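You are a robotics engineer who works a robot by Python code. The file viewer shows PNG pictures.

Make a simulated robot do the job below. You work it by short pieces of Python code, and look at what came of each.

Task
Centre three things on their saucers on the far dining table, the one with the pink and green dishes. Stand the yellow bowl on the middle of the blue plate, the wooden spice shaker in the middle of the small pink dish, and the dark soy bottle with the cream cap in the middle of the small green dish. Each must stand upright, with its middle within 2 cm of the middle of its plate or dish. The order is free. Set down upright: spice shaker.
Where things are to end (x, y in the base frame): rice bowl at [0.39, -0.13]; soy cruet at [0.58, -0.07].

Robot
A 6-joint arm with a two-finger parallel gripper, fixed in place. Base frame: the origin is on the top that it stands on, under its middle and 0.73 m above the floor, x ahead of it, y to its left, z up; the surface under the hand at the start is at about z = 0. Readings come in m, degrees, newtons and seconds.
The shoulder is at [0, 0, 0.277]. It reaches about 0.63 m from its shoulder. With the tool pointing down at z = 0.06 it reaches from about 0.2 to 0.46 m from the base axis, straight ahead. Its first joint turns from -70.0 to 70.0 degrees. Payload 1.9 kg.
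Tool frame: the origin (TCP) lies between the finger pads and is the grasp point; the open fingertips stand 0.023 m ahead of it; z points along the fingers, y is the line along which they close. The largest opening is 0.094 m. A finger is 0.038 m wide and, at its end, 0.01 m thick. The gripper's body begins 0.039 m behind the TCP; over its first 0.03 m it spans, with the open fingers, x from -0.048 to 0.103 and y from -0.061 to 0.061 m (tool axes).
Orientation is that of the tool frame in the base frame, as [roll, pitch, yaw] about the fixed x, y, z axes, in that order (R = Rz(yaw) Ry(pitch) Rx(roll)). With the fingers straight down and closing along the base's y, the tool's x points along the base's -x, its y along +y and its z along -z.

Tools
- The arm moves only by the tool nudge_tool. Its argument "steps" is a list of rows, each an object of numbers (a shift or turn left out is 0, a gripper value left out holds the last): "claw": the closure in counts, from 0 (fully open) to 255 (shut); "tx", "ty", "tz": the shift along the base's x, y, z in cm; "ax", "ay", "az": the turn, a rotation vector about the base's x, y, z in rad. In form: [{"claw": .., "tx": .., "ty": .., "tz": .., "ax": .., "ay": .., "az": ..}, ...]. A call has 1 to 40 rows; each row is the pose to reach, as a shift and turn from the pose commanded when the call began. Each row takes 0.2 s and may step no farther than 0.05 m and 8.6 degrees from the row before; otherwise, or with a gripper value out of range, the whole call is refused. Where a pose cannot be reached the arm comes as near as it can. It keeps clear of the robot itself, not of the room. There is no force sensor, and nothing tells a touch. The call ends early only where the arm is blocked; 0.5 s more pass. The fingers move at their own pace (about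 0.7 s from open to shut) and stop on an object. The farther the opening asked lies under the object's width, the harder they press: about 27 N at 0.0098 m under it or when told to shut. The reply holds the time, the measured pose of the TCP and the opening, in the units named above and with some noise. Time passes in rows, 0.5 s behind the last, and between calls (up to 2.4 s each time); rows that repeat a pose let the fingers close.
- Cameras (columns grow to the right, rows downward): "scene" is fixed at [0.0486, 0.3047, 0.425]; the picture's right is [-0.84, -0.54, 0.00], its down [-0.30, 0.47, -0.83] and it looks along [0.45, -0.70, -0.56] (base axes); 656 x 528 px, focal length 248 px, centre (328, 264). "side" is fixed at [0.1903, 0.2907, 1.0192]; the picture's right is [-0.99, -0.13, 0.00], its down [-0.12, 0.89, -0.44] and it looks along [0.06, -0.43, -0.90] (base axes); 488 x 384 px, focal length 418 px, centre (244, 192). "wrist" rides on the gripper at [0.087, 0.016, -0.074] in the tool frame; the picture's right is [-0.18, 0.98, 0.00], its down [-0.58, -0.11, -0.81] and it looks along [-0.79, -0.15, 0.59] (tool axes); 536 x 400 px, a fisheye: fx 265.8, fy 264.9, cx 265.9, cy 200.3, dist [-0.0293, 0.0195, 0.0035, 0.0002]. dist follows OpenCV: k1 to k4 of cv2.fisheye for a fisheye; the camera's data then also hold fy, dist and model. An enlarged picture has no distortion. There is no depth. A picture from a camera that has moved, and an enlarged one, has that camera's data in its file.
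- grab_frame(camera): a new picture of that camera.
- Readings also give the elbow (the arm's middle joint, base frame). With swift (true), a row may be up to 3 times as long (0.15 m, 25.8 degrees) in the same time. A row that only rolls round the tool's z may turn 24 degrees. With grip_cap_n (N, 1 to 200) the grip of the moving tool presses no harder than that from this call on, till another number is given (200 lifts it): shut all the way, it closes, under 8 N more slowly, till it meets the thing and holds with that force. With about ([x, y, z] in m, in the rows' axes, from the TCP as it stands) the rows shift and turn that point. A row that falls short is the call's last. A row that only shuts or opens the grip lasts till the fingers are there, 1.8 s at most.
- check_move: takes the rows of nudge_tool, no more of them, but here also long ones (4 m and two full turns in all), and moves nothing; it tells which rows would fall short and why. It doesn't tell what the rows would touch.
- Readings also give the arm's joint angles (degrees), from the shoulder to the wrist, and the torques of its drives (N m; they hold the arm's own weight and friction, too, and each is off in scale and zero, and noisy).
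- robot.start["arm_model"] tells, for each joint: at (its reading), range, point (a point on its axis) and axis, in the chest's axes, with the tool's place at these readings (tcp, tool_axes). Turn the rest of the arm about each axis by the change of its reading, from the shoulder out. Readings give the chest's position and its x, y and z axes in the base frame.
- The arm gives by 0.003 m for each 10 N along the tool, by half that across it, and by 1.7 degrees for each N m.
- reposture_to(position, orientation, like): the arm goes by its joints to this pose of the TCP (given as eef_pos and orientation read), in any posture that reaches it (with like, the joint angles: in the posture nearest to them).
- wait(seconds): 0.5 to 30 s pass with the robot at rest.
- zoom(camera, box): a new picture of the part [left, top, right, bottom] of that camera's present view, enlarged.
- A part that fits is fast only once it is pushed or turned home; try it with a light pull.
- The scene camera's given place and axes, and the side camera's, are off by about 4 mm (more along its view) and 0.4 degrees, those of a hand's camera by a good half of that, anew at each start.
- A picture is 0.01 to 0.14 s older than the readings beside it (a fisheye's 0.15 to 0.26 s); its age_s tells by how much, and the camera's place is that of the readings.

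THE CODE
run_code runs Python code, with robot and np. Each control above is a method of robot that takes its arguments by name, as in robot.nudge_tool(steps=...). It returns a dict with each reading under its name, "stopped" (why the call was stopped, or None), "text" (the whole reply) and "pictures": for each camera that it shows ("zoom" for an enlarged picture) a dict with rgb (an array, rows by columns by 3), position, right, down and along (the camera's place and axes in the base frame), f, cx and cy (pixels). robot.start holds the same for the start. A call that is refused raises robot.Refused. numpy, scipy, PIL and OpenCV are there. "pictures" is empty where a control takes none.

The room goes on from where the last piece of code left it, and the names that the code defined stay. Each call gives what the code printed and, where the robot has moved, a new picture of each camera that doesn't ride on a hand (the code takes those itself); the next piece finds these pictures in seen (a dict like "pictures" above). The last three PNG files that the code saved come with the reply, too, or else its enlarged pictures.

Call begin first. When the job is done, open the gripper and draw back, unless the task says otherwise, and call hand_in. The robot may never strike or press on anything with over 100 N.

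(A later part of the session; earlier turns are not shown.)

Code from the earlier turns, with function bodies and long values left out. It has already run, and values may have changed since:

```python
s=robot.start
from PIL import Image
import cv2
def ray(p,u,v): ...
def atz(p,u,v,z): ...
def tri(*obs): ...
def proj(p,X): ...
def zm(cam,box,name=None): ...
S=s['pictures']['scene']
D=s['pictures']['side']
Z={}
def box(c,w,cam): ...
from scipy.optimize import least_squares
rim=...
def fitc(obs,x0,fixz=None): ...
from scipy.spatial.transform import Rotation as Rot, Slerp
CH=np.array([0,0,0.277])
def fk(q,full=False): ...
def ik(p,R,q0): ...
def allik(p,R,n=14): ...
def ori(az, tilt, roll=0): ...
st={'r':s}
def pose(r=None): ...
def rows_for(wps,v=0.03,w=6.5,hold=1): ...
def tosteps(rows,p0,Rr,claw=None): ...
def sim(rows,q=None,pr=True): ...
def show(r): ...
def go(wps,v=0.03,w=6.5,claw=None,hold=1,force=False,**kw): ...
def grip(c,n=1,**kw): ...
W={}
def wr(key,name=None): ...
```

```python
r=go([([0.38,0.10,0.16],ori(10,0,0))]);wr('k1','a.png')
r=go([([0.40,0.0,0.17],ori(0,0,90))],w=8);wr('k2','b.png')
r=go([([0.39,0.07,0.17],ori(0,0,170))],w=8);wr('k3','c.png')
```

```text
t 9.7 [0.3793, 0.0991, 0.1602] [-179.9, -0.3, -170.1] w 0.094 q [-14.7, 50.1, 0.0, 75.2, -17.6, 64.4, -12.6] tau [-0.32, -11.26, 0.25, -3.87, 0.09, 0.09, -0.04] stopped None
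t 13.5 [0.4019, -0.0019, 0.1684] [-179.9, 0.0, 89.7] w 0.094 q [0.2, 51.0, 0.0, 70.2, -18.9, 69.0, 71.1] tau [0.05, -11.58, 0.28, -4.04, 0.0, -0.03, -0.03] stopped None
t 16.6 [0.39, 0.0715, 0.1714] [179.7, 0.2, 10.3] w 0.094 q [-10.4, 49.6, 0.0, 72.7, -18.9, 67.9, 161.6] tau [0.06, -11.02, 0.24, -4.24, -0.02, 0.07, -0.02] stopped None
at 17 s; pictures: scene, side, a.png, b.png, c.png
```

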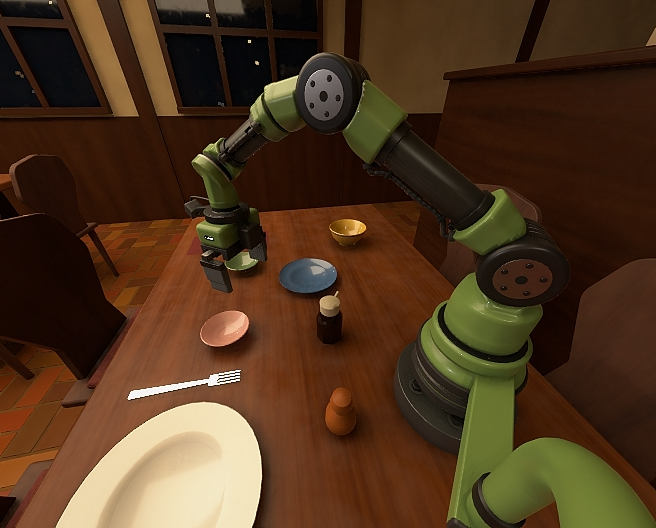

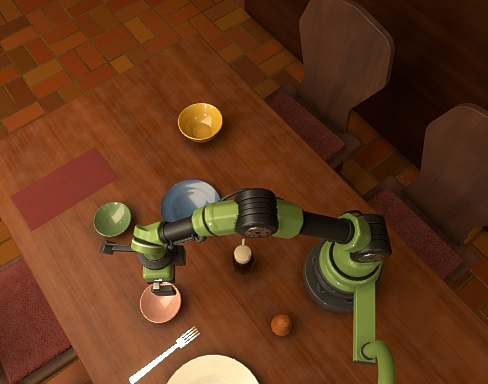

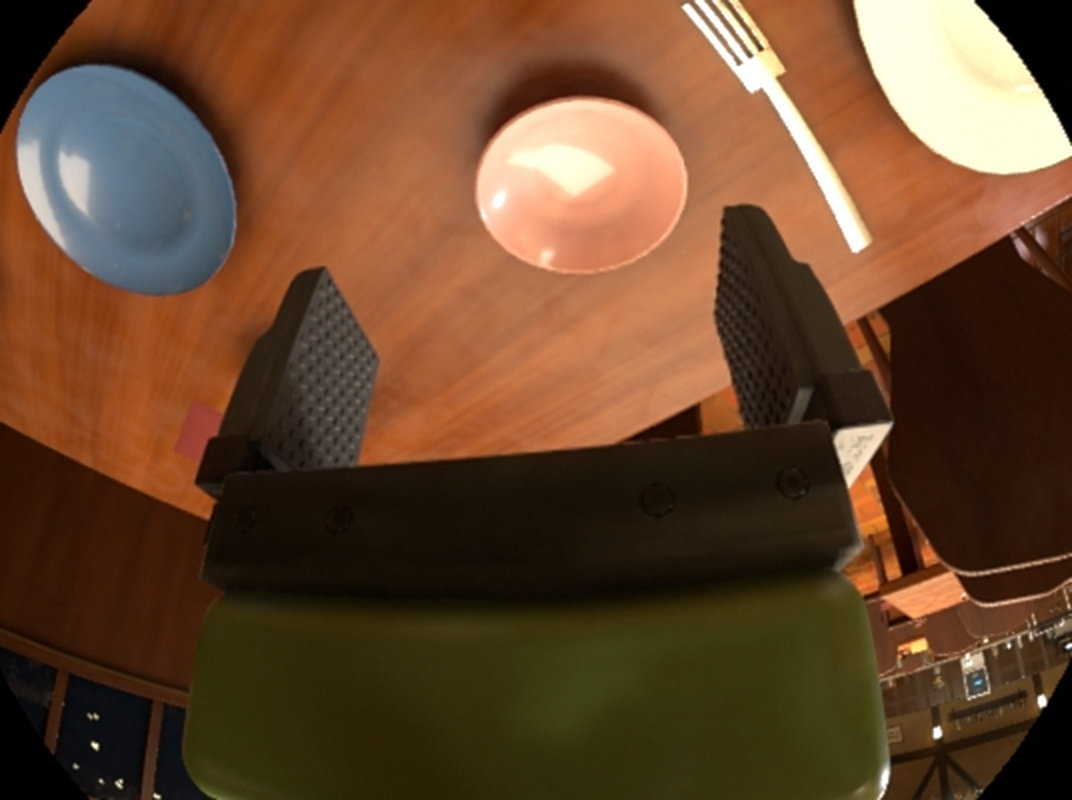

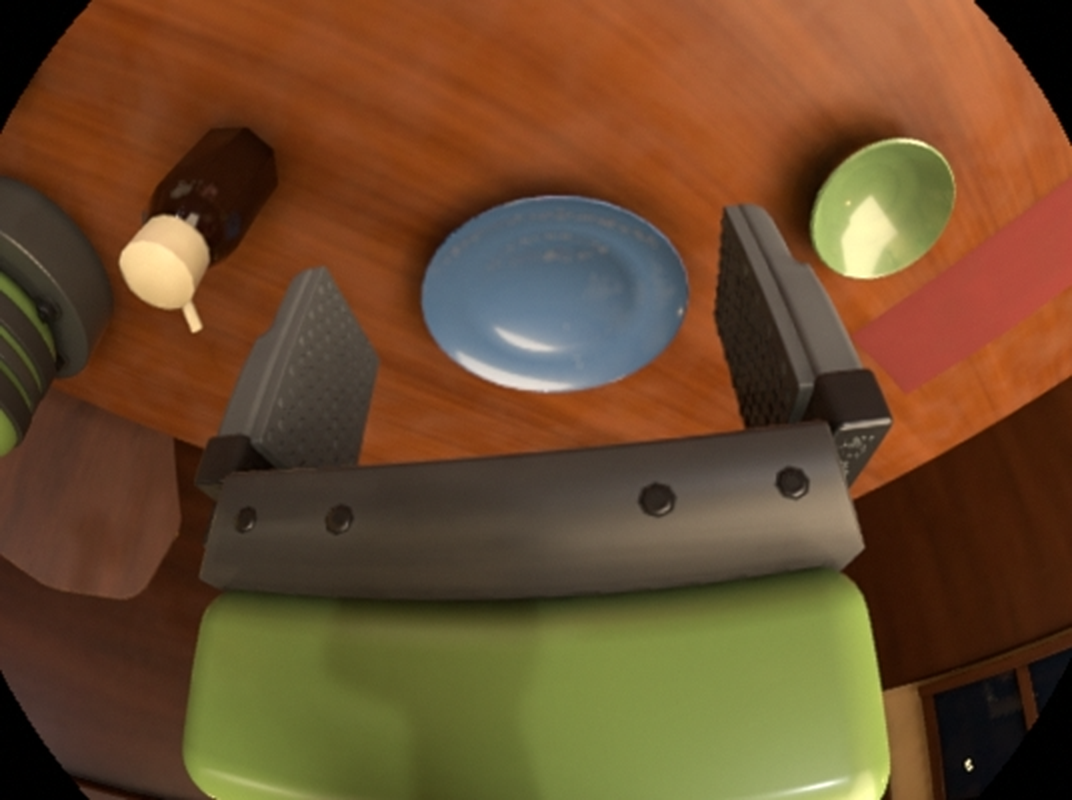

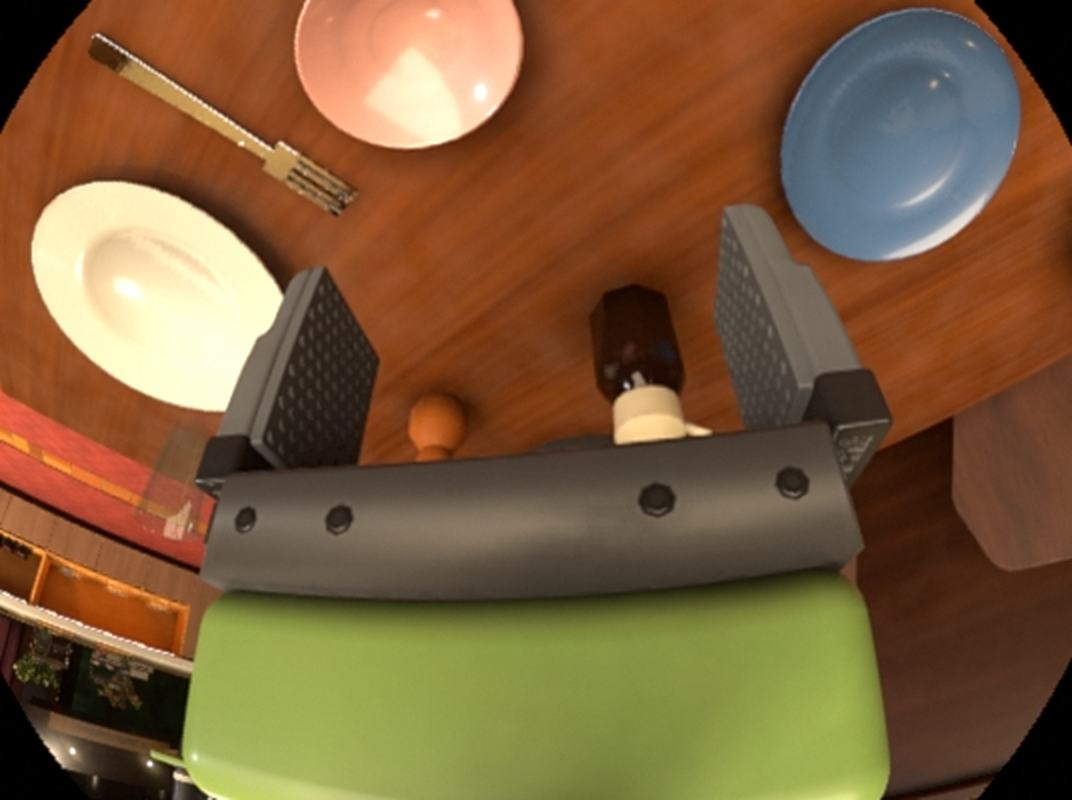

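```python
H={
('b1','bowl'):[(423,312),(669,308),(545,219),(545,397),(460,244),(630,243),(460,372),(630,372)],
('p1','bowl'):[(40,250),(202,295),(95,208),(152,333),(160,234),(80,307)],
('p1','plate'):[(315,88),(637,85),(472,215),(360,180),(590,174)],
('p1','green'):[(562,322),(690,307),(635,277),(615,353)],
('p1','pink'):[(864,140),(1001,105),(950,58),(914,189)],
('g1','green'):[(467,222),(646,212),(562,159),(552,274)],
('k1','pink'):[(475,188),(688,180),(584,96),(580,273)],
('k1','plate'):[(17,150),(237,215),(95,65),(158,295)],
('k2','plate'):[(421,296),(690,292),(555,195),(552,392)],
('k2','green'):[(810,225),(956,190),(902,138),(865,278)],
('k3','plate'):[(781,160),(1021,108),(920,9),(878,261)],
('k3','pink'):[(294,45),(524,42),(408,149),(330,121),(490,118)],
}
names=['bowl','plate','green','pink']
def corr(p,x,kind):
    q=dict(p)
    if kind=='w':
        Rt=p['tool'][1];dp=Rt@x[:3];dR=Rot.from_rotvec(Rt@x[3:6]).as_matrix()
    else: dp=x[:3];dR=Rot.from_rotvec(x[3:6]).as_matrix()
    q['position']=p['position']+dp
    for k in('right','down','along'):q[k]=dR@p[k]
    return q
obs=[(W[k],'w',n,np.array(v)/2) for (k,n),v in H.items()]+[(Z[k],k[-1],k[:-2],np.array(v,float)) for k,v in rim.items()]
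pobs={'ctop':[(Z['cruet_s'],'s',326,142),(Z['cruet_d'],'d',243,174)],'spout':[(Z['cruet_s'],'s',394,70),(Z['cruet_d'],'d',248,96),(W['k2'],'w',98,165)],
'stop':[(Z['shaker_s'],'s',335,156),(Z['shaker_d'],'d',253,175)]}
th=np.linspace(0,2*np.pi,721)
def circ(c): return np.stack([c[0]+c[2]*np.cos(th),c[1]+c[2]*np.sin(th),np.full_like(th,c[3])],1)
def sd(P,pts):
    out=[]
    for a in pts:
        i=np.argmin(((P[:-1]-a)**2).sum(1));t=P[i+1]-P[i-1 if i else -2];t/=np.linalg.norm(t)
        out.append(t[0]*(a-P[i])[1]-t[1]*(a-P[i])[0])
    return np.array(out)
def unpack(x): return {n:x[4*i:4*i+4] for i,n in enumerate(names)},{k:x[16+6*i:22+6*i] for i,k in enumerate('wsd')},{k:x[34+3*i:37+3*i] for i,k in enumerate(pobs)}
def resid(x):
    C,K,Pn=unpack(x);r=[]
    for p,k,n,pts in obs: r+=list(sd(proj(corr(p,K[k],k),circ(C[n])),pts)/(0.8 if k=='w' else 1.5))
    for n,l in pobs.items():
        for p,k,u,v in l: r+=list((proj(corr(p,K[k],k),Pn[n])[0]-[u,v])/(0.8 if k=='w' else 1.5))
    for k in K:
        sc=.55 if k=='w' else 1
        r+=list(K[k][:3]/(.004*sc))+list(K[k][3:]/(.007*sc))
    return np.array(r)
x0=np.r_[[.402,-.372,.062,.062,.388,-.13,.079,.022,.578,-.066,.047,.033,.41,.122,.047,.033],np.zeros(18),[.234,.003,.1,.236,-.03,.1,.128,.138,.088]]
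sol=least_squares(resid,x0,loss='soft_l1',x_scale=0.001)
C,K,Pn=unpack(sol.x);print(np.std(sol.fun));print(C);print(K);print(Pn)
r=go([([0.25,0.135,0.16],ori(0,0,180))],w=8)
wr('s1','a.png')
```

```text
0.9098364906335595
{'bowl': array([ 0.4059, -0.3733,  0.0619,  0.0573]), 'plate': array([ 0.3918, -0.1296,  0.0795,  0.0163]), 'green': array([ 0.5834, -0.0667,  0.0477,  0.0256]), 'pink': array([0.416 , 0.1227, 0.0477, 0.0252])}
{'w': array([-0.0001,  0.0015, -0.0007,  0.0083,  0.0015, -0.0053]), 's': array([-0.0019, -0.0016, -0.002 ,  0.0023,  0.0064,  0.0037]), 'd': array([ 0.0012,  0.0016,  0.0004,  0.0026, -0.0048, -0.0017])}
{'ctop': array([0.2368, 0.0022, 0.0973]), 'spout': array([ 0.2384, -0.0309,  0.0951]), 'stop': array([0.1296, 0.1376, 0.0792])}
sim n 8 maxerr 0.0366 maxstep [2. 3. 0. 8. 6. 6. 5.] end [-21.  31.   0. 120.  11.  33. 172.]
Traceback (most recent call last):
  File "code12", line 49, in <module>
    r=go([([0.25,0.135,0.16],ori(0,0,180))],w=8)
  File "code10", line 36, in go
    sim(rows);raise RuntimeError('path not ok')
              ^^^^^^^^^^^^^^^^^^^^^^^^^^^^^^^^^
RuntimeError: path not ok
at 17 s; pictures: none, as the robot has not moved
```

```python
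Rs=ori(65,-6,180)
r=go([([0.25,0.15,0.17],ori(50,0,180)),([0.165,0.20,0.12],Rs)],w=8)
wr('s1','a.png')
p=W['s1'];c=proj(p,[.1296,.1376,.045])[0];print(c)
zz=zm('wrist',[c[0]-80,c[1]-60,c[0]+80,c[1]+60],'b.png');zz['tool']=pose();Z['sh1']=zz
print({a:b for a,b in zz.items() if a!='rgb'})
```

```text
t 19.5 [0.1626, 0.2007, 0.1193] [-180.0, 6.0, 65.1] w 0.094 q [-51.7, 38.3, 0.0, 120.3, -11.1, 31.6, 161.3] tau [-0.04, -7.94, 0.23, -2.5, 0.06, 0.14, -0.13] stopped None
[274.1569 159.0208]
{'position': array([0.2199, 0.2801, 0.183 ]), 'right': array([ 0.814 , -0.5806,  0.018 ]), 'down': array([-0.3067, -0.4031,  0.8622]), 'along': array([-0.4934, -0.7073, -0.5063]), 'f': 812.6, 'cx': 238.9, 'cy': 409.3, 'age_s': 0.197, 'tool': (array([0.1626, 0.2007, 0.1193]), array([[ 0.4187,  0.907 , -0.044 ],
       [ 0.9021, -0.421 , -0.0948],
       [-0.1045, -0.    , -0.9945]]))}
at 20 s; pictures: scene, side, a.png, b.png
```

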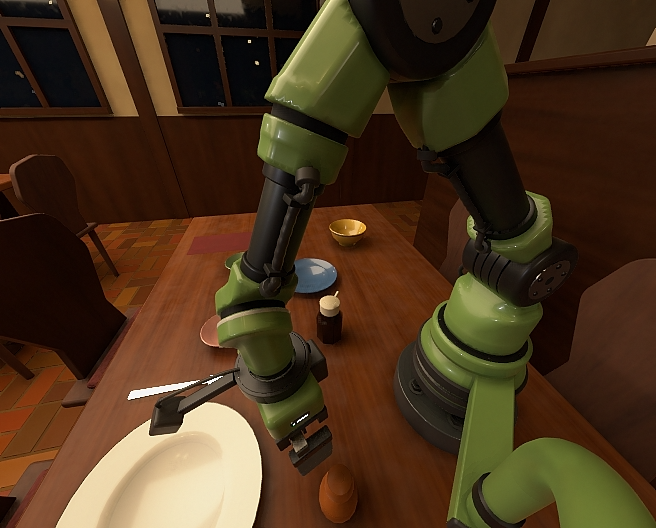

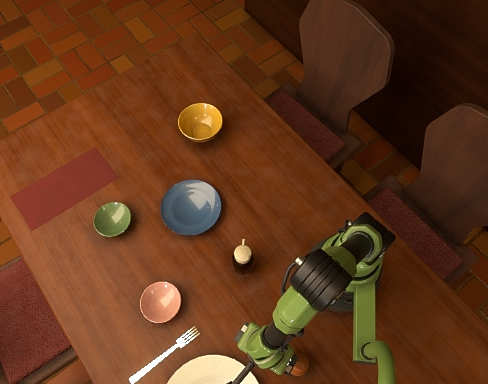

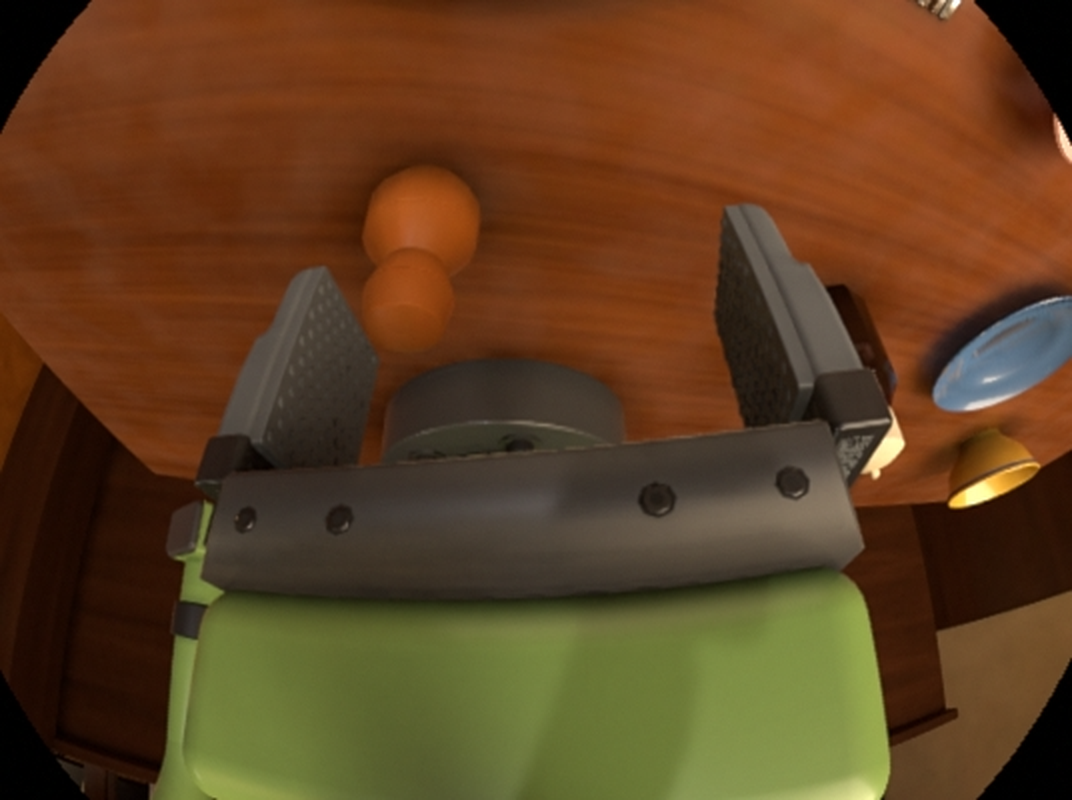

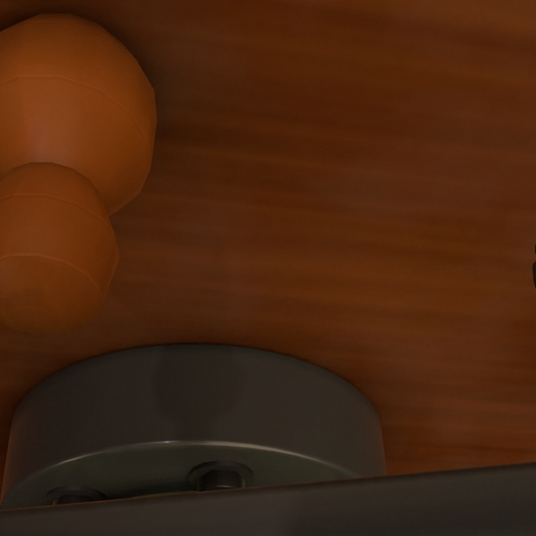

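```python
a0=seen['scene']['rgb'].astype(int)
r=robot.wait(seconds=2);st['r']=r;show(r)
S2=robot.grab_frame(camera='scene')['pictures']['scene']
d=np.abs(cv2.GaussianBlur(S2['rgb'].astype(np.float32),(5,5),0)-cv2.GaussianBlur(a0.astype(np.float32),(5,5),0)).max(2);print('changed px',(d>25).sum())
Z['shaker_s2']=zm('scene',box((338,485),100,'scene'),'a.png')
Z['shaker_d2']=zm('side',box((299,351),82,'side'),'b.png')
zz=zm('wrist',[150,70,270,190],'c.png');zz['tool']=pose();Z['sh2']=zz
```

```text
t 21.8 [0.1627, 0.2007, 0.1193] [-179.9, 5.9, 65.1] w 0.094 q [-51.6, 38.3, 0.0, 120.2, -10.9, 31.6, 161.1] tau [0.1, -8.58, 0.29, -2.06, 0.01, 0.06, -0.08] stopped None
changed px 438
at 22 s; pictures: scene, side, a.png, b.png, c.png
```

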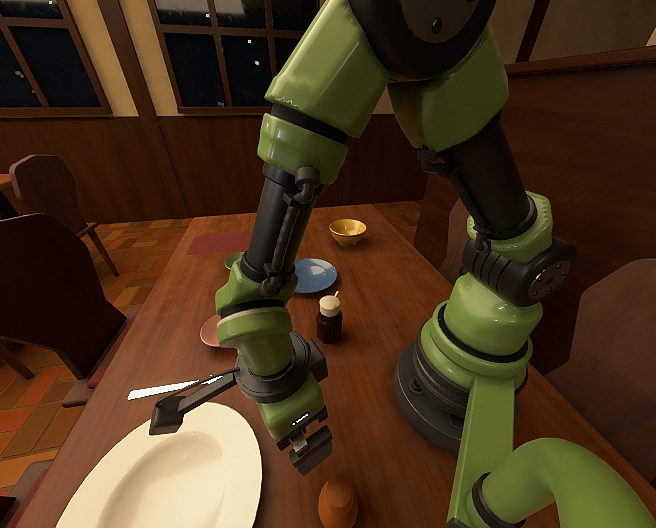

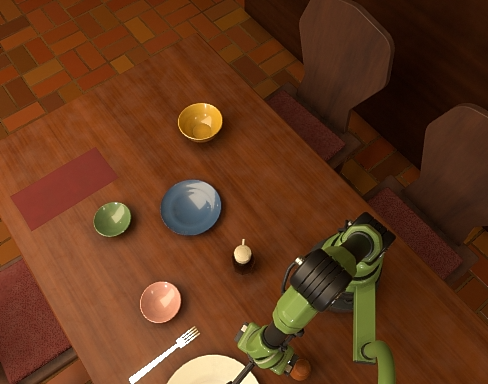

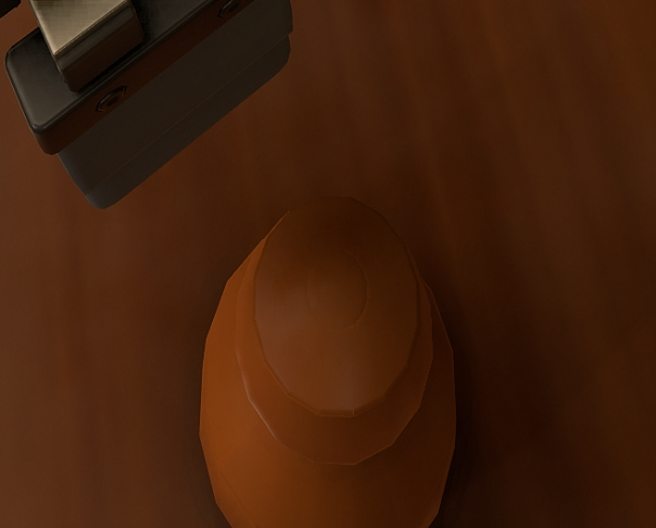

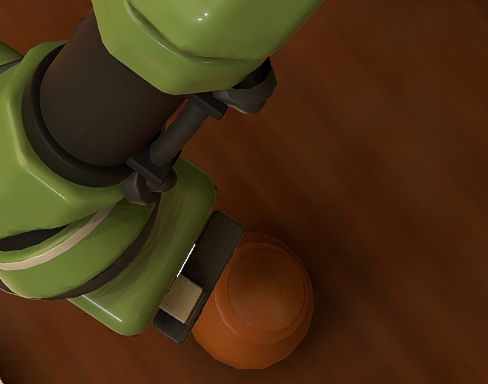

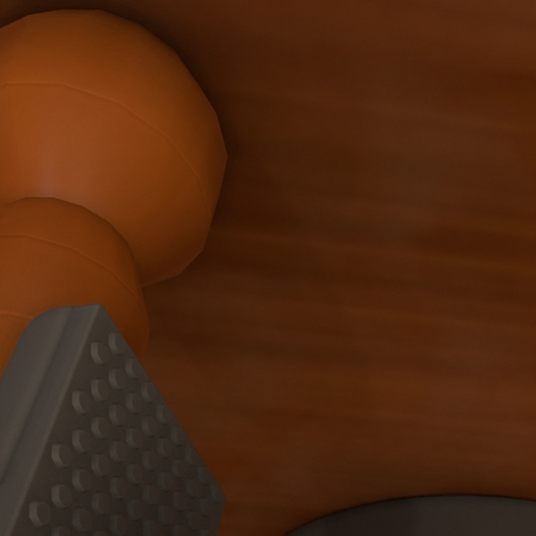

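```python
r=go([([0.175,0.215,0.15],Rs)])
ims=[]
for i in range(3):
    p=zm('scene',box((338,485),100,'scene'));ims.append(p['rgb'])
    r=robot.wait(seconds=2);st['r']=r
Image.fromarray(np.hstack([im[:,150:520] for im in ims])).save('a.png')
Z['shaker_s2']=zm('scene',box((338,485),100,'scene'))
Z['shaker_d2']=zm('side',box((299,351),82,'side'),'b.png')
wr('s2','c.png');show(r)
```

```text
t 22.8 [0.1758, 0.2135, 0.1504] [-179.9, 6.0, 65.0] w 0.094 q [-51.3, 34.5, 0.0, 113.7, -13.5, 43.7, 156.7] tau [0.13, -9.23, 0.27, -3.04, -0.05, 0.13, -0.13] stopped None
t 28.8 [0.1758, 0.2136, 0.1504] [-179.9, 5.9, 65.1] w 0.094 q [-51.3, 34.5, 0.0, 113.7, -13.5, 43.7, 156.7] tau [0.08, -8.74, 0.29, -2.66, 0.01, 0.06, -0.1] stopped None
at 29 s; pictures: scene, side, a.png, b.png, c.png
```

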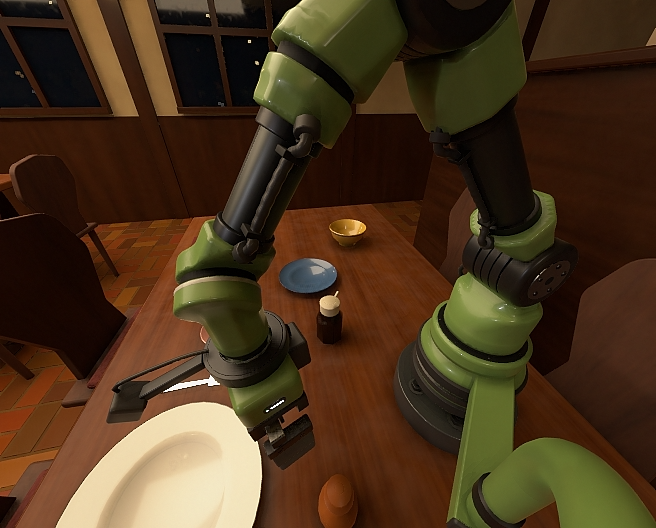

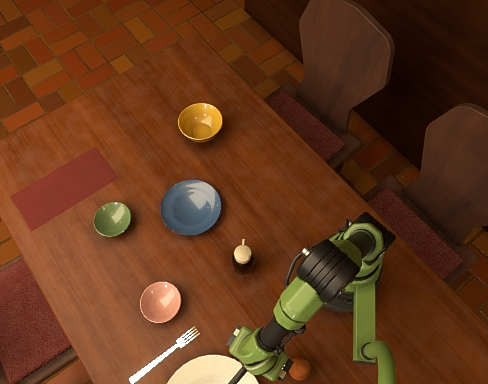

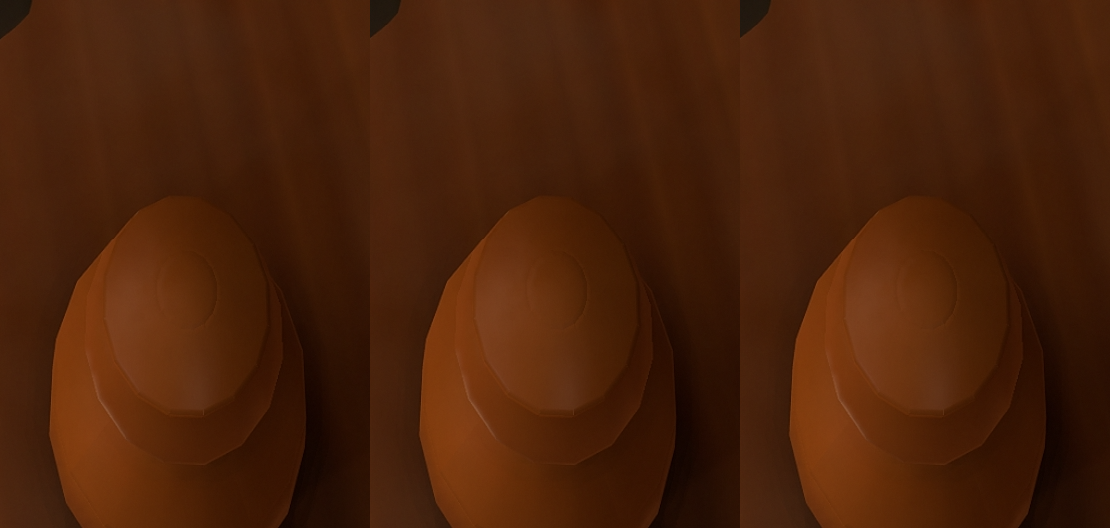

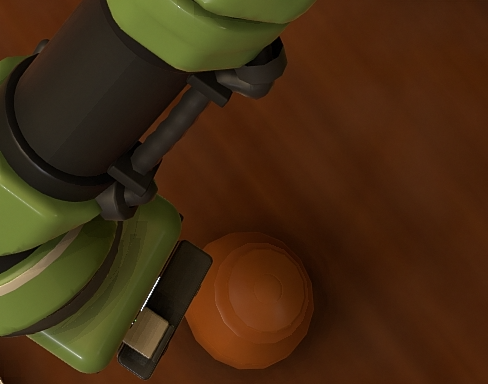

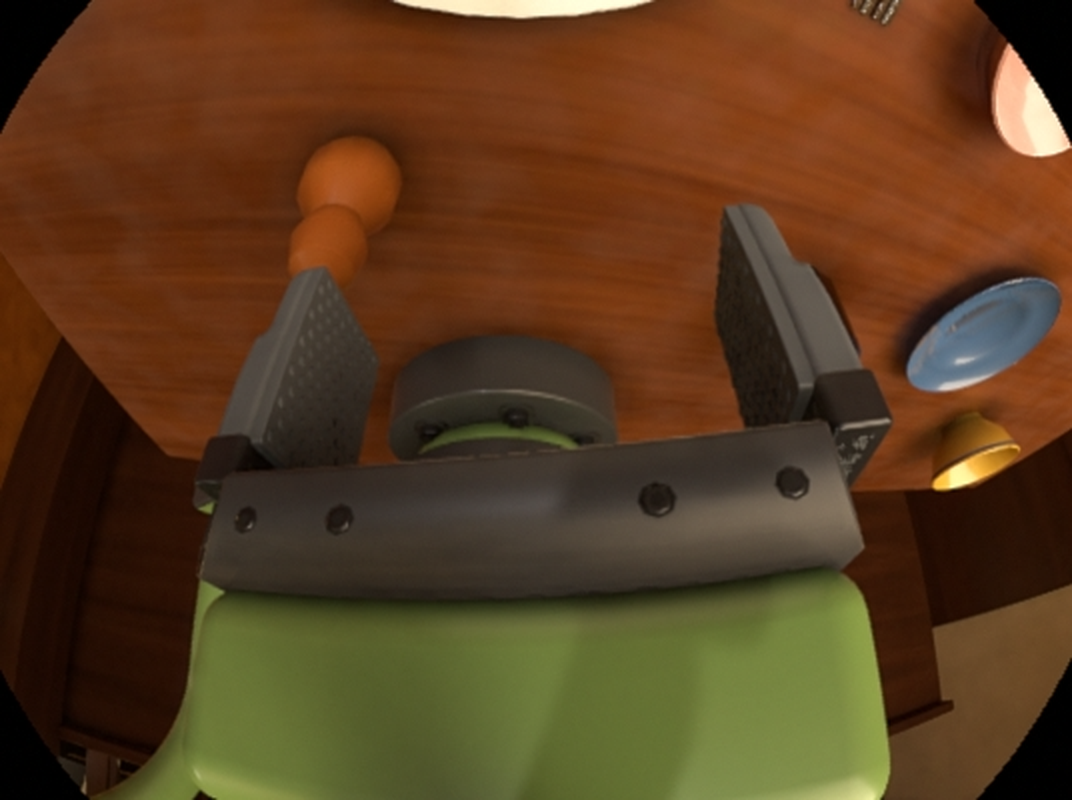

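```python
def cs(p):return corr(p,K['s'],'s')
def cd(p):return corr(p,K['d'],'d')
def cw(p):return corr(p,K['w'],'w')
X,e=tri((cs(Z['shaker_s2']),337,290),(cd(Z['shaker_d2']),262,290));print('shaker top',X,e)
print([atz(cs(Z['shaker_s2']),337,290,z) for z in (.075,.08)],[atz(cd(Z['shaker_d2']),262,290,z) for z in (.075,.08)])
print('bar corner',tri((cs(S),449,521),(cd(D),354,359)),'post foot',tri((cs(S),492,500),(cd(D),368,350)),'bar root',tri((cs(S),472,376),(cd(D),355,286)))
SH=X.copy()
Rs=ori(160,20,0)
wps=[([0.28,0.15,0.20],ori(50,0,180)),([0.28,0.15,0.20],ori(50,0,90)),([0.28,0.15,0.20],ori(50,0,0)),([0.26,0.16,0.18],ori(140,10,0)),([SH[0]+0.07,SH[1]-0.025,0.125],Rs)]
Q,e=sim(rows_for(wps+[([SH[0],SH[1],0.12],Rs),([SH[0],SH[1],0.068],Rs)],w=8))
print(Q[::6].round(0));print(fk(Q[-1],True)[2])
```

```text
shaker top [0.0824 0.2247 0.074 ] [0.0008, 0.0008]
[array([0.0818, 0.2242, 0.075 ]), array([0.0813, 0.2254, 0.08  ])] [array([0.083 , 0.2254, 0.075 ]), array([0.0836, 0.2258, 0.08  ])]
bar corner (array([-0.0139,  0.2002,  0.1174]), [0.0005, 0.0005]) post foot (array([-0.0303,  0.1852,  0.163 ]), [0.0001, 0.0001]) bar root (array([-0.0084,  0.0577,  0.1377]), [0.0013, 0.0013])
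sim n 65 maxerr 0.0042 maxstep [5. 5. 0. 4. 9. 3. 9.] end [ -57.   49.    0.  126.   57.   25. -172.]
[[ -51.   34.    0.  114.  -14.   44.  157.]
 [ -28.   31.    0.  102.  -15.   55.  144.]
 [ -28.   31.    0.  102.  -15.   55.  110.]
 [ -28.   31.    0.  102.  -15.   55.   67.]
 [ -28.   31.    0.  102.  -15.   55.   40.]
 [ -28.   31.    0.  102.  -15.   55.   -3.]
 [ -28.   31.    0.  102.  -15.   55.  -37.]
 [ -27.   31.    0.  105.   -8.   52.  -74.]
 [ -27.   33.    0.  105.   -2.   53. -122.]
 [ -33.   35.    0.  114.    9.   47. -146.]
 [ -53.   37.    0.  128.   36.   32. -157.]]
[[0.     0.     0.17  ]
 [0.     0.     0.277 ]
 [0.1157 0.1767 0.4264]
 [0.1316 0.201  0.3636]
 [0.1373 0.2095 0.2264]
 [0.1179 0.2155 0.1699]]
at 29 s; pictures: none, as the robot has not moved
```

```python
Rs=ori(138,24,0)
u=np.array([np.cos(np.radians(138)),np.sin(np.radians(138)),0])
pre=np.array([SH[0],SH[1],0.115])-0.06*u
wps=[([0.28,0.15,0.20],ori(50,0,180)),([0.28,0.15,0.20],ori(50,0,90)),([0.28,0.15,0.20],ori(50,0,0)),([0.25,0.16,0.19],ori(125,10,0)),(pre,Rs)]
Q,e=sim(rows_for(wps+[([SH[0],SH[1],0.115],Rs),([SH[0],SH[1],0.066],Rs)],w=8))
print(Q[-14::2].round(0));print(fk(Q[-1],True)[2])
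r=go(wps,w=8)
p=wr('s3','a.png');c=proj(cw(p),[SH[0],SH[1],.04])[0];print(c)
zz=zm('wrist',[c[0]-70,c[1]-70,c[0]+70,c[1]+70],'b.png');zz['tool']=pose();Z['sh3']=zz
```

```text
sim n 63 maxerr 0.0172 maxstep [ 6.  5.  0.  5. 11.  4. 11.] end [ -54.   49.    0.  129.   75.   27. -172.]
[[ -28.   29.    0.  113.    5.   48. -124.]
 [ -31.   30.    0.  122.   18.   40. -134.]
 [ -35.   34.    0.  130.   39.   32. -153.]
 [ -38.   38.    0.  135.   58.   30. -172.]
 [ -49.   38.    0.  136.   70.   29. -172.]
 [ -54.   41.    0.  134.   75.   27. -172.]
 [ -54.   49.    0.  129.   75.   27. -172.]]
[[0.     0.     0.17  ]
 [0.     0.     0.277 ]
 [0.1233 0.1712 0.4268]
 [0.1387 0.1927 0.3628]
 [0.1414 0.1963 0.2252]
 [0.1217 0.2087 0.1699]]
t 41.2 [0.1267, 0.1834, 0.1145] [-179.9, 23.9, -42.0] w 0.094 q [-38.1, 37.9, 0.0, 135.3, 58.6, 29.9, -172.3] tau [0.39, -7.93, 0.24, -0.84, 0.08, 0.39, -0.13] stopped None
[271.942  111.0394]
at 41 s; pictures: scene, side, a.png, b.png
```

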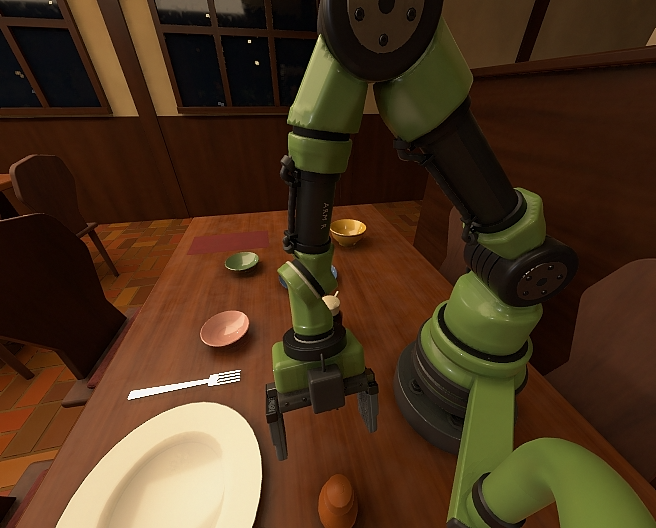

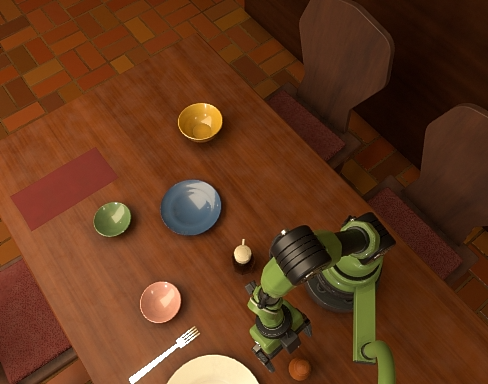

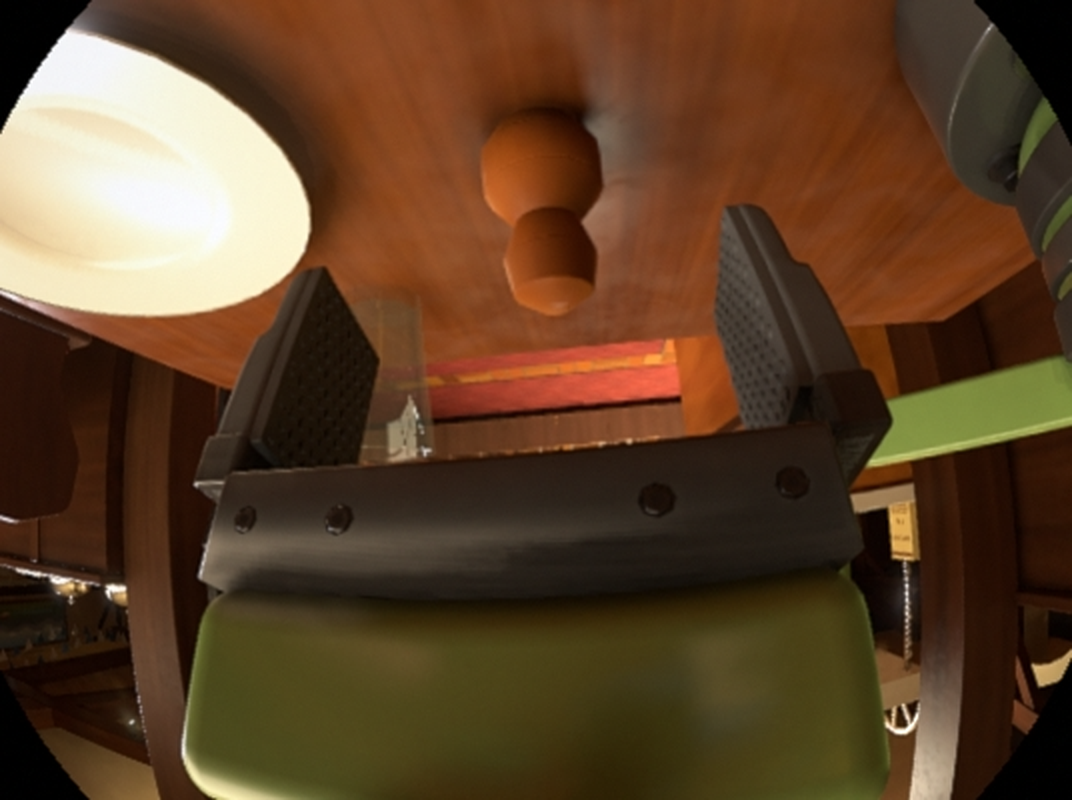

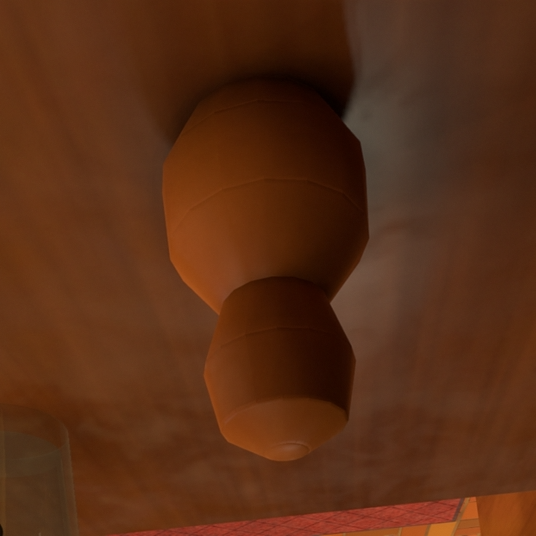

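```python
p=cw(Z['sh3'])
X,e=tri((cs(Z['shaker_s2']),337,290),(cd(Z['shaker_d2']),262,290),(p,288,451));print('top',X,e)
def axis_rz(p,u,v,c):
    o,d=ray(p,u,v);t=-((o[:2]-c[:2])@d[:2])/(d[:2]@d[:2]);Y=o+t*d
    return np.round([np.linalg.norm(Y[:2]-c[:2]),Y[2]],4)
for n,pts in [('head wide',[(204,371),(356,360)]),('head top',[(220,433),(349,423)]),('neck',[(220,313),(331,302)]),('body up',[(169,255),(369,238)]),('body low',[(164,160),(360,141)])]:
    print(n,[axis_rz(p,*a,X) for a in pts])
SH=X
for az in(100,110,120):
    for t in(16,20,24):
        R_=ori(az,t,0);q,e=ik(np.array([SH[0],SH[1],.064]),R_,st['r']['joint angles']);print(az,t,q.round(0),round(e,4),fk(q,True)[2][2])
```

```text
top [0.0818 0.2245 0.0757] [0.0001, 0.0016, 0.0015]
head wide [array([0.0159, 0.0558]), array([0.018 , 0.0568])]
head top [array([0.0132, 0.0708]), array([0.0152, 0.0712])]
neck [array([0.0115, 0.0414]), array([0.0138, 0.0416])]
body up [array([0.0224, 0.0268]), array([0.0237, 0.0278])]
body low [array([0.0225, 0.0014]), array([0.0241, 0.0023])]
100 16 [ -62.   47.    0.  135.  126.   17. -172.] 0.0207 [0.0955 0.1806 0.4358]
100 20 [ -60.   47.    0.  135.  122.   21. -172.] 0.0275 [0.102  0.177  0.4358]
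100 24 [ -58.   47.    0.  135.  118.   25. -172.] 0.0346 [0.1086 0.1734 0.4354]
110 16 [ -61.   47.    0.  134.  115.   17. -172.] 0.0184 [0.0993 0.1796 0.4346]
110 20 [ -59.   47.    0.  134.  110.   21. -172.] 0.0245 [0.1067 0.1757 0.4341]
110 24 [ -56.   48.    0.  134.  106.   25. -172.] 0.0309 [0.1142 0.1719 0.433 ]
120 16 [ -60.   48.    0.  133.  104.   17. -172.] 0.0155 [0.1025 0.1791 0.4331]
120 20 [ -58.   48.    0.  133.   99.   21. -172.] 0.0209 [0.1106 0.1752 0.432 ]
120 24 [ -55.   48.    0.  132.   95.   25. -172.] 0.0265 [0.1187 0.1714 0.4303]
at 41 s; pictures: none, as the robot has not moved
```

```python
Rs=ori(138,22,0)
PK=C['pink']
safe=np.array([0.25,0.12,0.24]);Rsafe=ori(110,30,0)
print(allik(safe,Rsafe))
qs=[q for q in allik(safe,Rsafe) if q[5]<0][0]
def chain(p0,R0_,wps,q):
    old=st['r'];st['r']={'eef_pos':list(p0),'orientation':list(Rot.from_matrix(R0_).as_euler('xyz',degrees=True)),'joint angles':list(q)}
    try:
        Q,e=sim(rows_for(wps));print(Q[::max(1,len(Q)//14)].round(0))
    finally: st['r']=old
    return Q
Rp=ori(80,22,0)
Q=chain(safe,Rsafe,[(pre,Rs),([SH[0],SH[1],.115],Rs),([SH[0],SH[1],.063],Rs),([SH[0],SH[1],.13],Rs),([.25,.17,.16],ori(110,22,0)),([PK[0],PK[1],.14],Rp),([PK[0],PK[1],.07],Rp)],qs)
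```

```text
[array([  -8.,   22.,    0.,  112.,   16.,   68., -142.]), array([  -8.,   22.,    0.,  112., -126.,  -68.,   75.])]
sim n 39 maxerr 0.0000 maxstep [ 6.  7.  0.  7. 15.  6. 17.] end [  -9.   68.    0.   66. -135.  -50.   99.]
[[  -8.   22.    0.  112. -126.  -68.   75.]
 [ -13.   22.    0.  118. -127.  -61.   68.]
 [ -20.   25.    0.  126. -127.  -49.   57.]
 [ -28.   30.    0.  132. -121.  -38.   43.]
 [ -37.   35.    0.  135. -112.  -30.   30.]
 [ -44.   37.    0.  136. -103.  -27.   24.]
 [ -55.   37.    0.  136.  -94.  -26.   25.]
 [ -55.   47.    0.  135.  -73.  -26.    3.]
 [ -55.   45.    0.  135.  -75.  -26.    5.]
 [ -55.   33.    0.  136. -102.  -27.   35.]
 [ -47.   32.    0.  134. -110.  -29.   42.]
 [ -36.   32.    0.  128. -120.  -33.   53.]
 [ -27.   33.    0.  120. -127.  -39.   64.]
 [ -22.   35.    0.  114. -130.  -43.   71.]
 [ -18.   39.    0.  107. -132.  -45.   77.]
 [ -14.   45.    0.   95. -134.  -49.   86.]
 [ -10.   52.    0.   80. -136.  -54.   98.]
 [  -9.   58.    0.   68. -137.  -59.  107.]
 [  -9.   63.    0.   68. -136.  -54.  103.]
 [  -9.   68.    0.   66. -135.  -50.   99.]]
at 41 s; pictures: none, as the robot has not moved
```

```python
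r=go([([0.22,0.13,0.19],ori(125,22,0)),(safe,Rsafe)])
r=robot.reposture_to(position=[float(a) for a in safe],orientation=[float(a) for a in Rot.from_matrix(Rsafe).as_euler('xyz',degrees=True)],like=[float(a) for a in qs]);st['r']=r;show(r)
pre=np.array([SH[0],SH[1],0.115])-0.04*u
r=go([(pre,Rs)])
r=robot.wait(seconds=1);st['r']=r
def overlay(p,pts,name,scale=1):
    im=p['rgb'].copy()
    if scale!=1: im=cv2.resize(im,None,fx=scale,fy=scale,interpolation=cv2.INTER_CUBIC)
    for P,col in pts:
        uv=proj(p,P)*scale
        if len(uv)==1: cv2.drawMarker(im,tuple(int(a) for a in uv[0]),col,cv2.MARKER_CROSS,10,1)
        else:
            for a in uv[::12]: cv2.circle(im,(int(a[0]),int(a[1])),1,col,-1)
    Image.fromarray(im).save(name)
def wz(X,h=70):
    p=wr('tmp');c=proj(cw(p),X)[0]
    l=np.clip(c[0]-h,0,536-2*h);t=np.clip(c[1]-h,0,400-2*h)
    zz=zm('wrist',[l,t,l+2*h,t+2*h]);zz['tool']=pose();return cw(zz)
def shm(c,z0=0):return [(circ([c[0],c[1],r_,z_+z0]),(0,255,255)) for r_,z_ in[(.017,.056),(.0142,.071),(.023,.027)]]+[(np.array([c[0],c[1],.0757+z0]),(255,255,0))]
p=wz([SH[0],SH[1],.045]);overlay(p,shm(SH),'a.png')
```

```text
t 43.7 [0.2513, 0.1204, 0.2402] [179.8, 30.4, -70.0] w 0.094 q [-8.4, 22.2, 0.0, 111.5, 16.6, 68.9, -142.7] tau [0.33, -7.15, 0.22, -3.63, 0.32, 0.4, -0.14] stopped None
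t 49.0 [0.2495, 0.1193, 0.2391] [179.9, 29.9, -70.2] w 0.094 q [-8.5, 21.8, 0.0, 111.9, -126.2, -68.4, 75.4] tau [-0.27, -7.7, 0.33, -3.55, 0.25, -0.04, -0.02] stopped None
t 51.3 [0.1145, 0.1988, 0.1169] [179.8, 22.0, -41.7] w 0.094 q [-44.3, 36.6, 0.0, 135.4, -105.9, -27.6, 27.6] tau [-0.05, -6.89, 0.28, -1.22, 0.12, -0.32, -0.13] stopped None
at 52 s; pictures: scene, side, a.png
```

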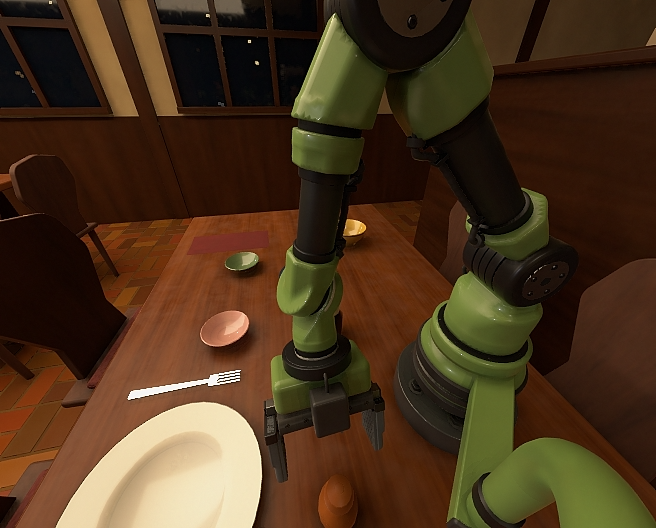

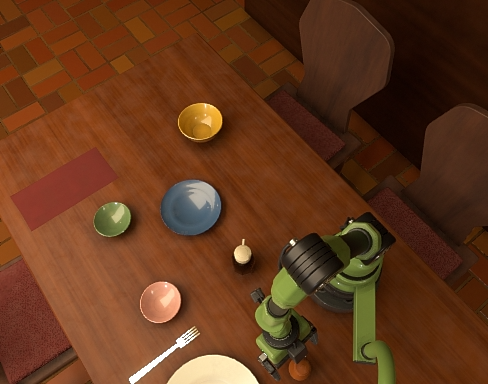

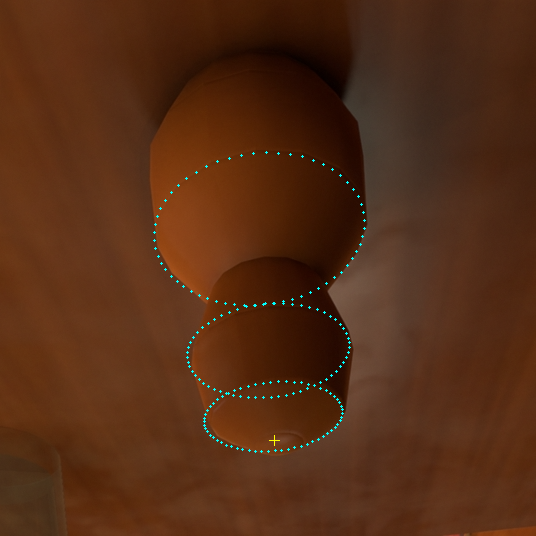

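```python
SH[:2]+=0.0006*np.array([-np.sin(np.radians(138)),np.cos(np.radians(138))])
r=go([([SH[0]-0.012*u[0],SH[1]-0.012*u[1],.105],Rs),([SH[0],SH[1],.064],Rs)],v=0.015,hold=2)
p=wr('tmp');overlay(cw(p),shm(SH),'a.png',2)
zm('scene',[250,400,410,528],'b.png')
```

```text
t 54.2 [0.0781, 0.2246, 0.062] [-179.8, 22.0, -42.2] w 0.094 q [-55.8, 50.6, 0.0, 134.7, -62.0, -26.9, -7.2] tau [-0.21, -7.68, 0.24, -0.39, 0.05, -0.36, -0.13] stopped None
at 54 s; pictures: scene, side, a.png, b.png
```

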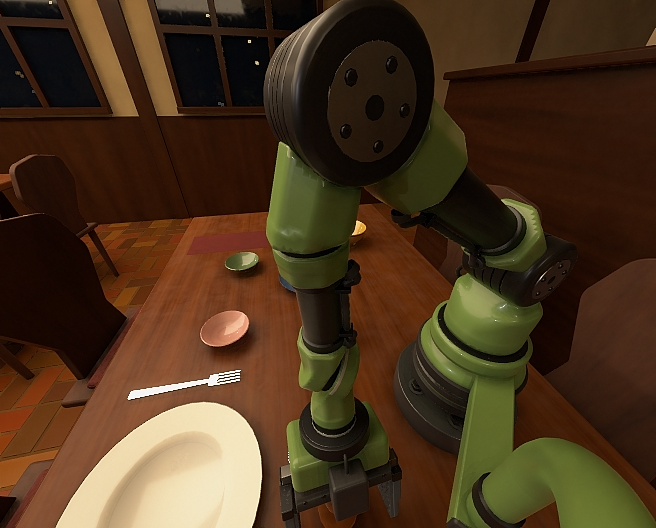

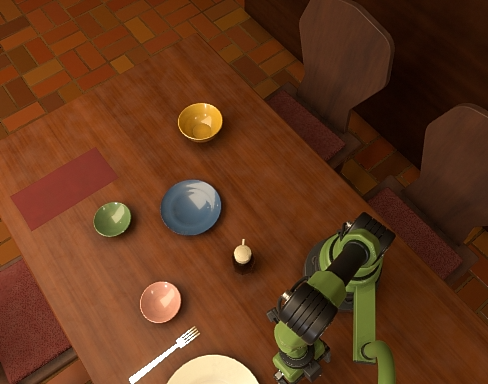

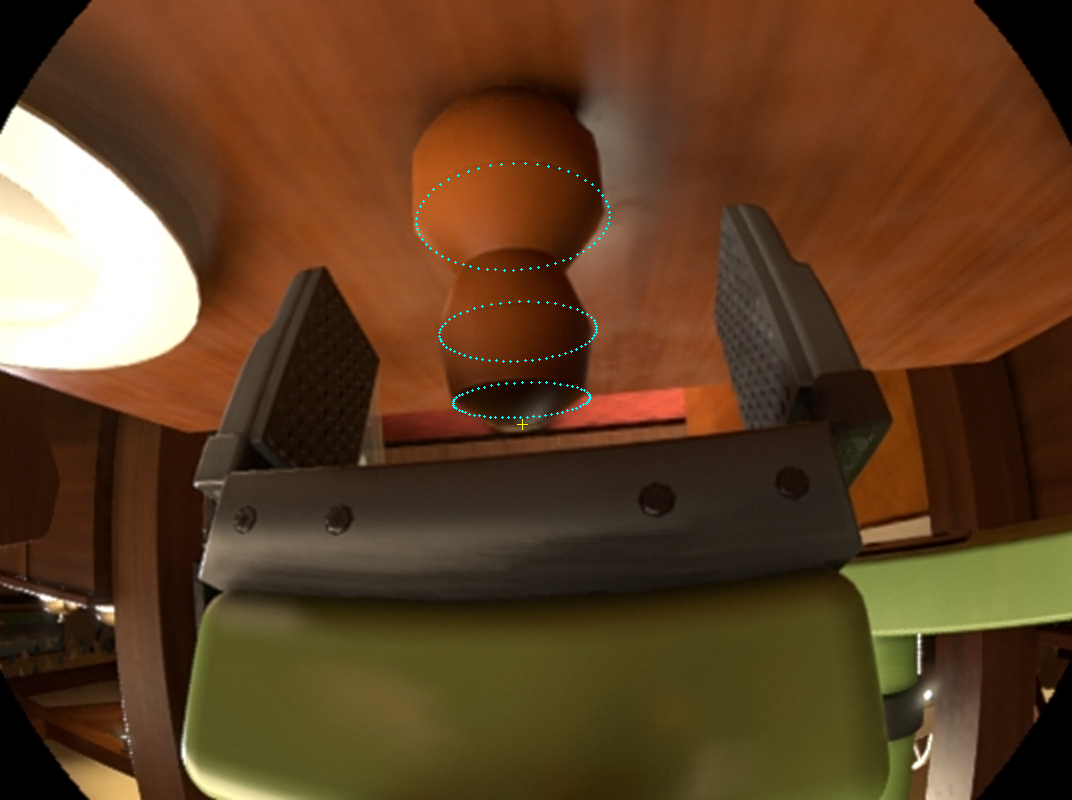

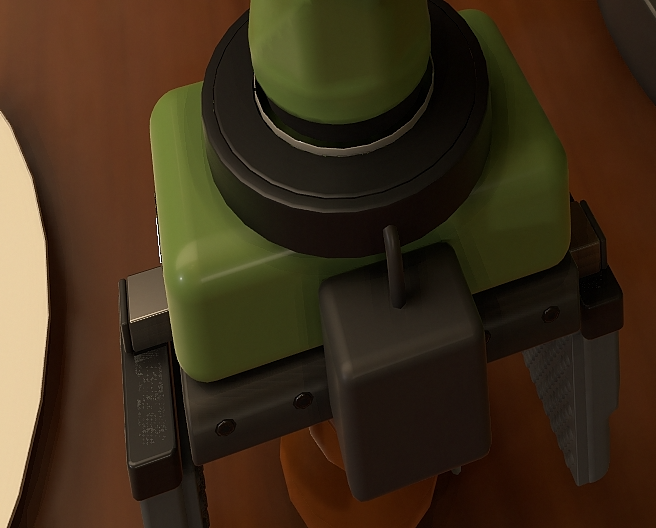

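```python
r=go([([SH[0],SH[1],.064],Rs)],v=0.015,hold=1)
r=grip(120,2,grip_cap_n=16)
r=grip(255,3)
Gs=pose()
p=wr('tmp');overlay(cw(p),shm(SH),'a.png',2)
print('shaker axis in tool',Gs[1].T@(np.array([SH[0],SH[1],.056])-Gs[0]))
if 0.026<r['width']<0.04:
    r=go([(Gs[0]+[0,0,0.03],Gs[1])],v=0.012,hold=2);wr('tmp','b.png')
```

```text
t 55.0 [0.0814, 0.2232, 0.0652] [-179.7, 21.9, -41.8] w 0.094 q [-54.9, 50.1, 0.0, 134.3, -65.5, -26.4, -5.3] tau [0.37, -8.83, 0.29, -0.82, -0.06, -0.22, -0.03] stopped None
t 57.5 [0.0816, 0.2232, 0.0651] [-180.0, 22.0, -41.7] w 0.0497 q [-54.8, 50.1, 0.0, 134.0, -66.8, -26.4, -4.1] tau [0.05, -8.19, 0.28, -0.48, 0.01, -0.3, -0.09] stopped None
t 58.9 [0.0816, 0.2233, 0.0651] [-180.0, 22.0, -41.7] w 0.0327 q [-54.8, 50.1, 0.0, 134.0, -66.8, -26.4, -4.1] tau [0.13, -8.06, 0.27, -0.53, 0.01, -0.3, -0.08] stopped None
shaker axis in tool [ 0.0029 -0.0004  0.0087]
t 60.3 [0.0813, 0.2219, 0.0952] [-180.0, 21.9, -41.8] w 0.0327 q [-54.6, 42.2, 0.0, 135.9, -81.7, -25.2, 11.3] tau [0.32, -8.65, 0.29, -0.9, -0.03, -0.38, -0.03] stopped None
at 60 s; pictures: scene, side, a.png, b.png
```

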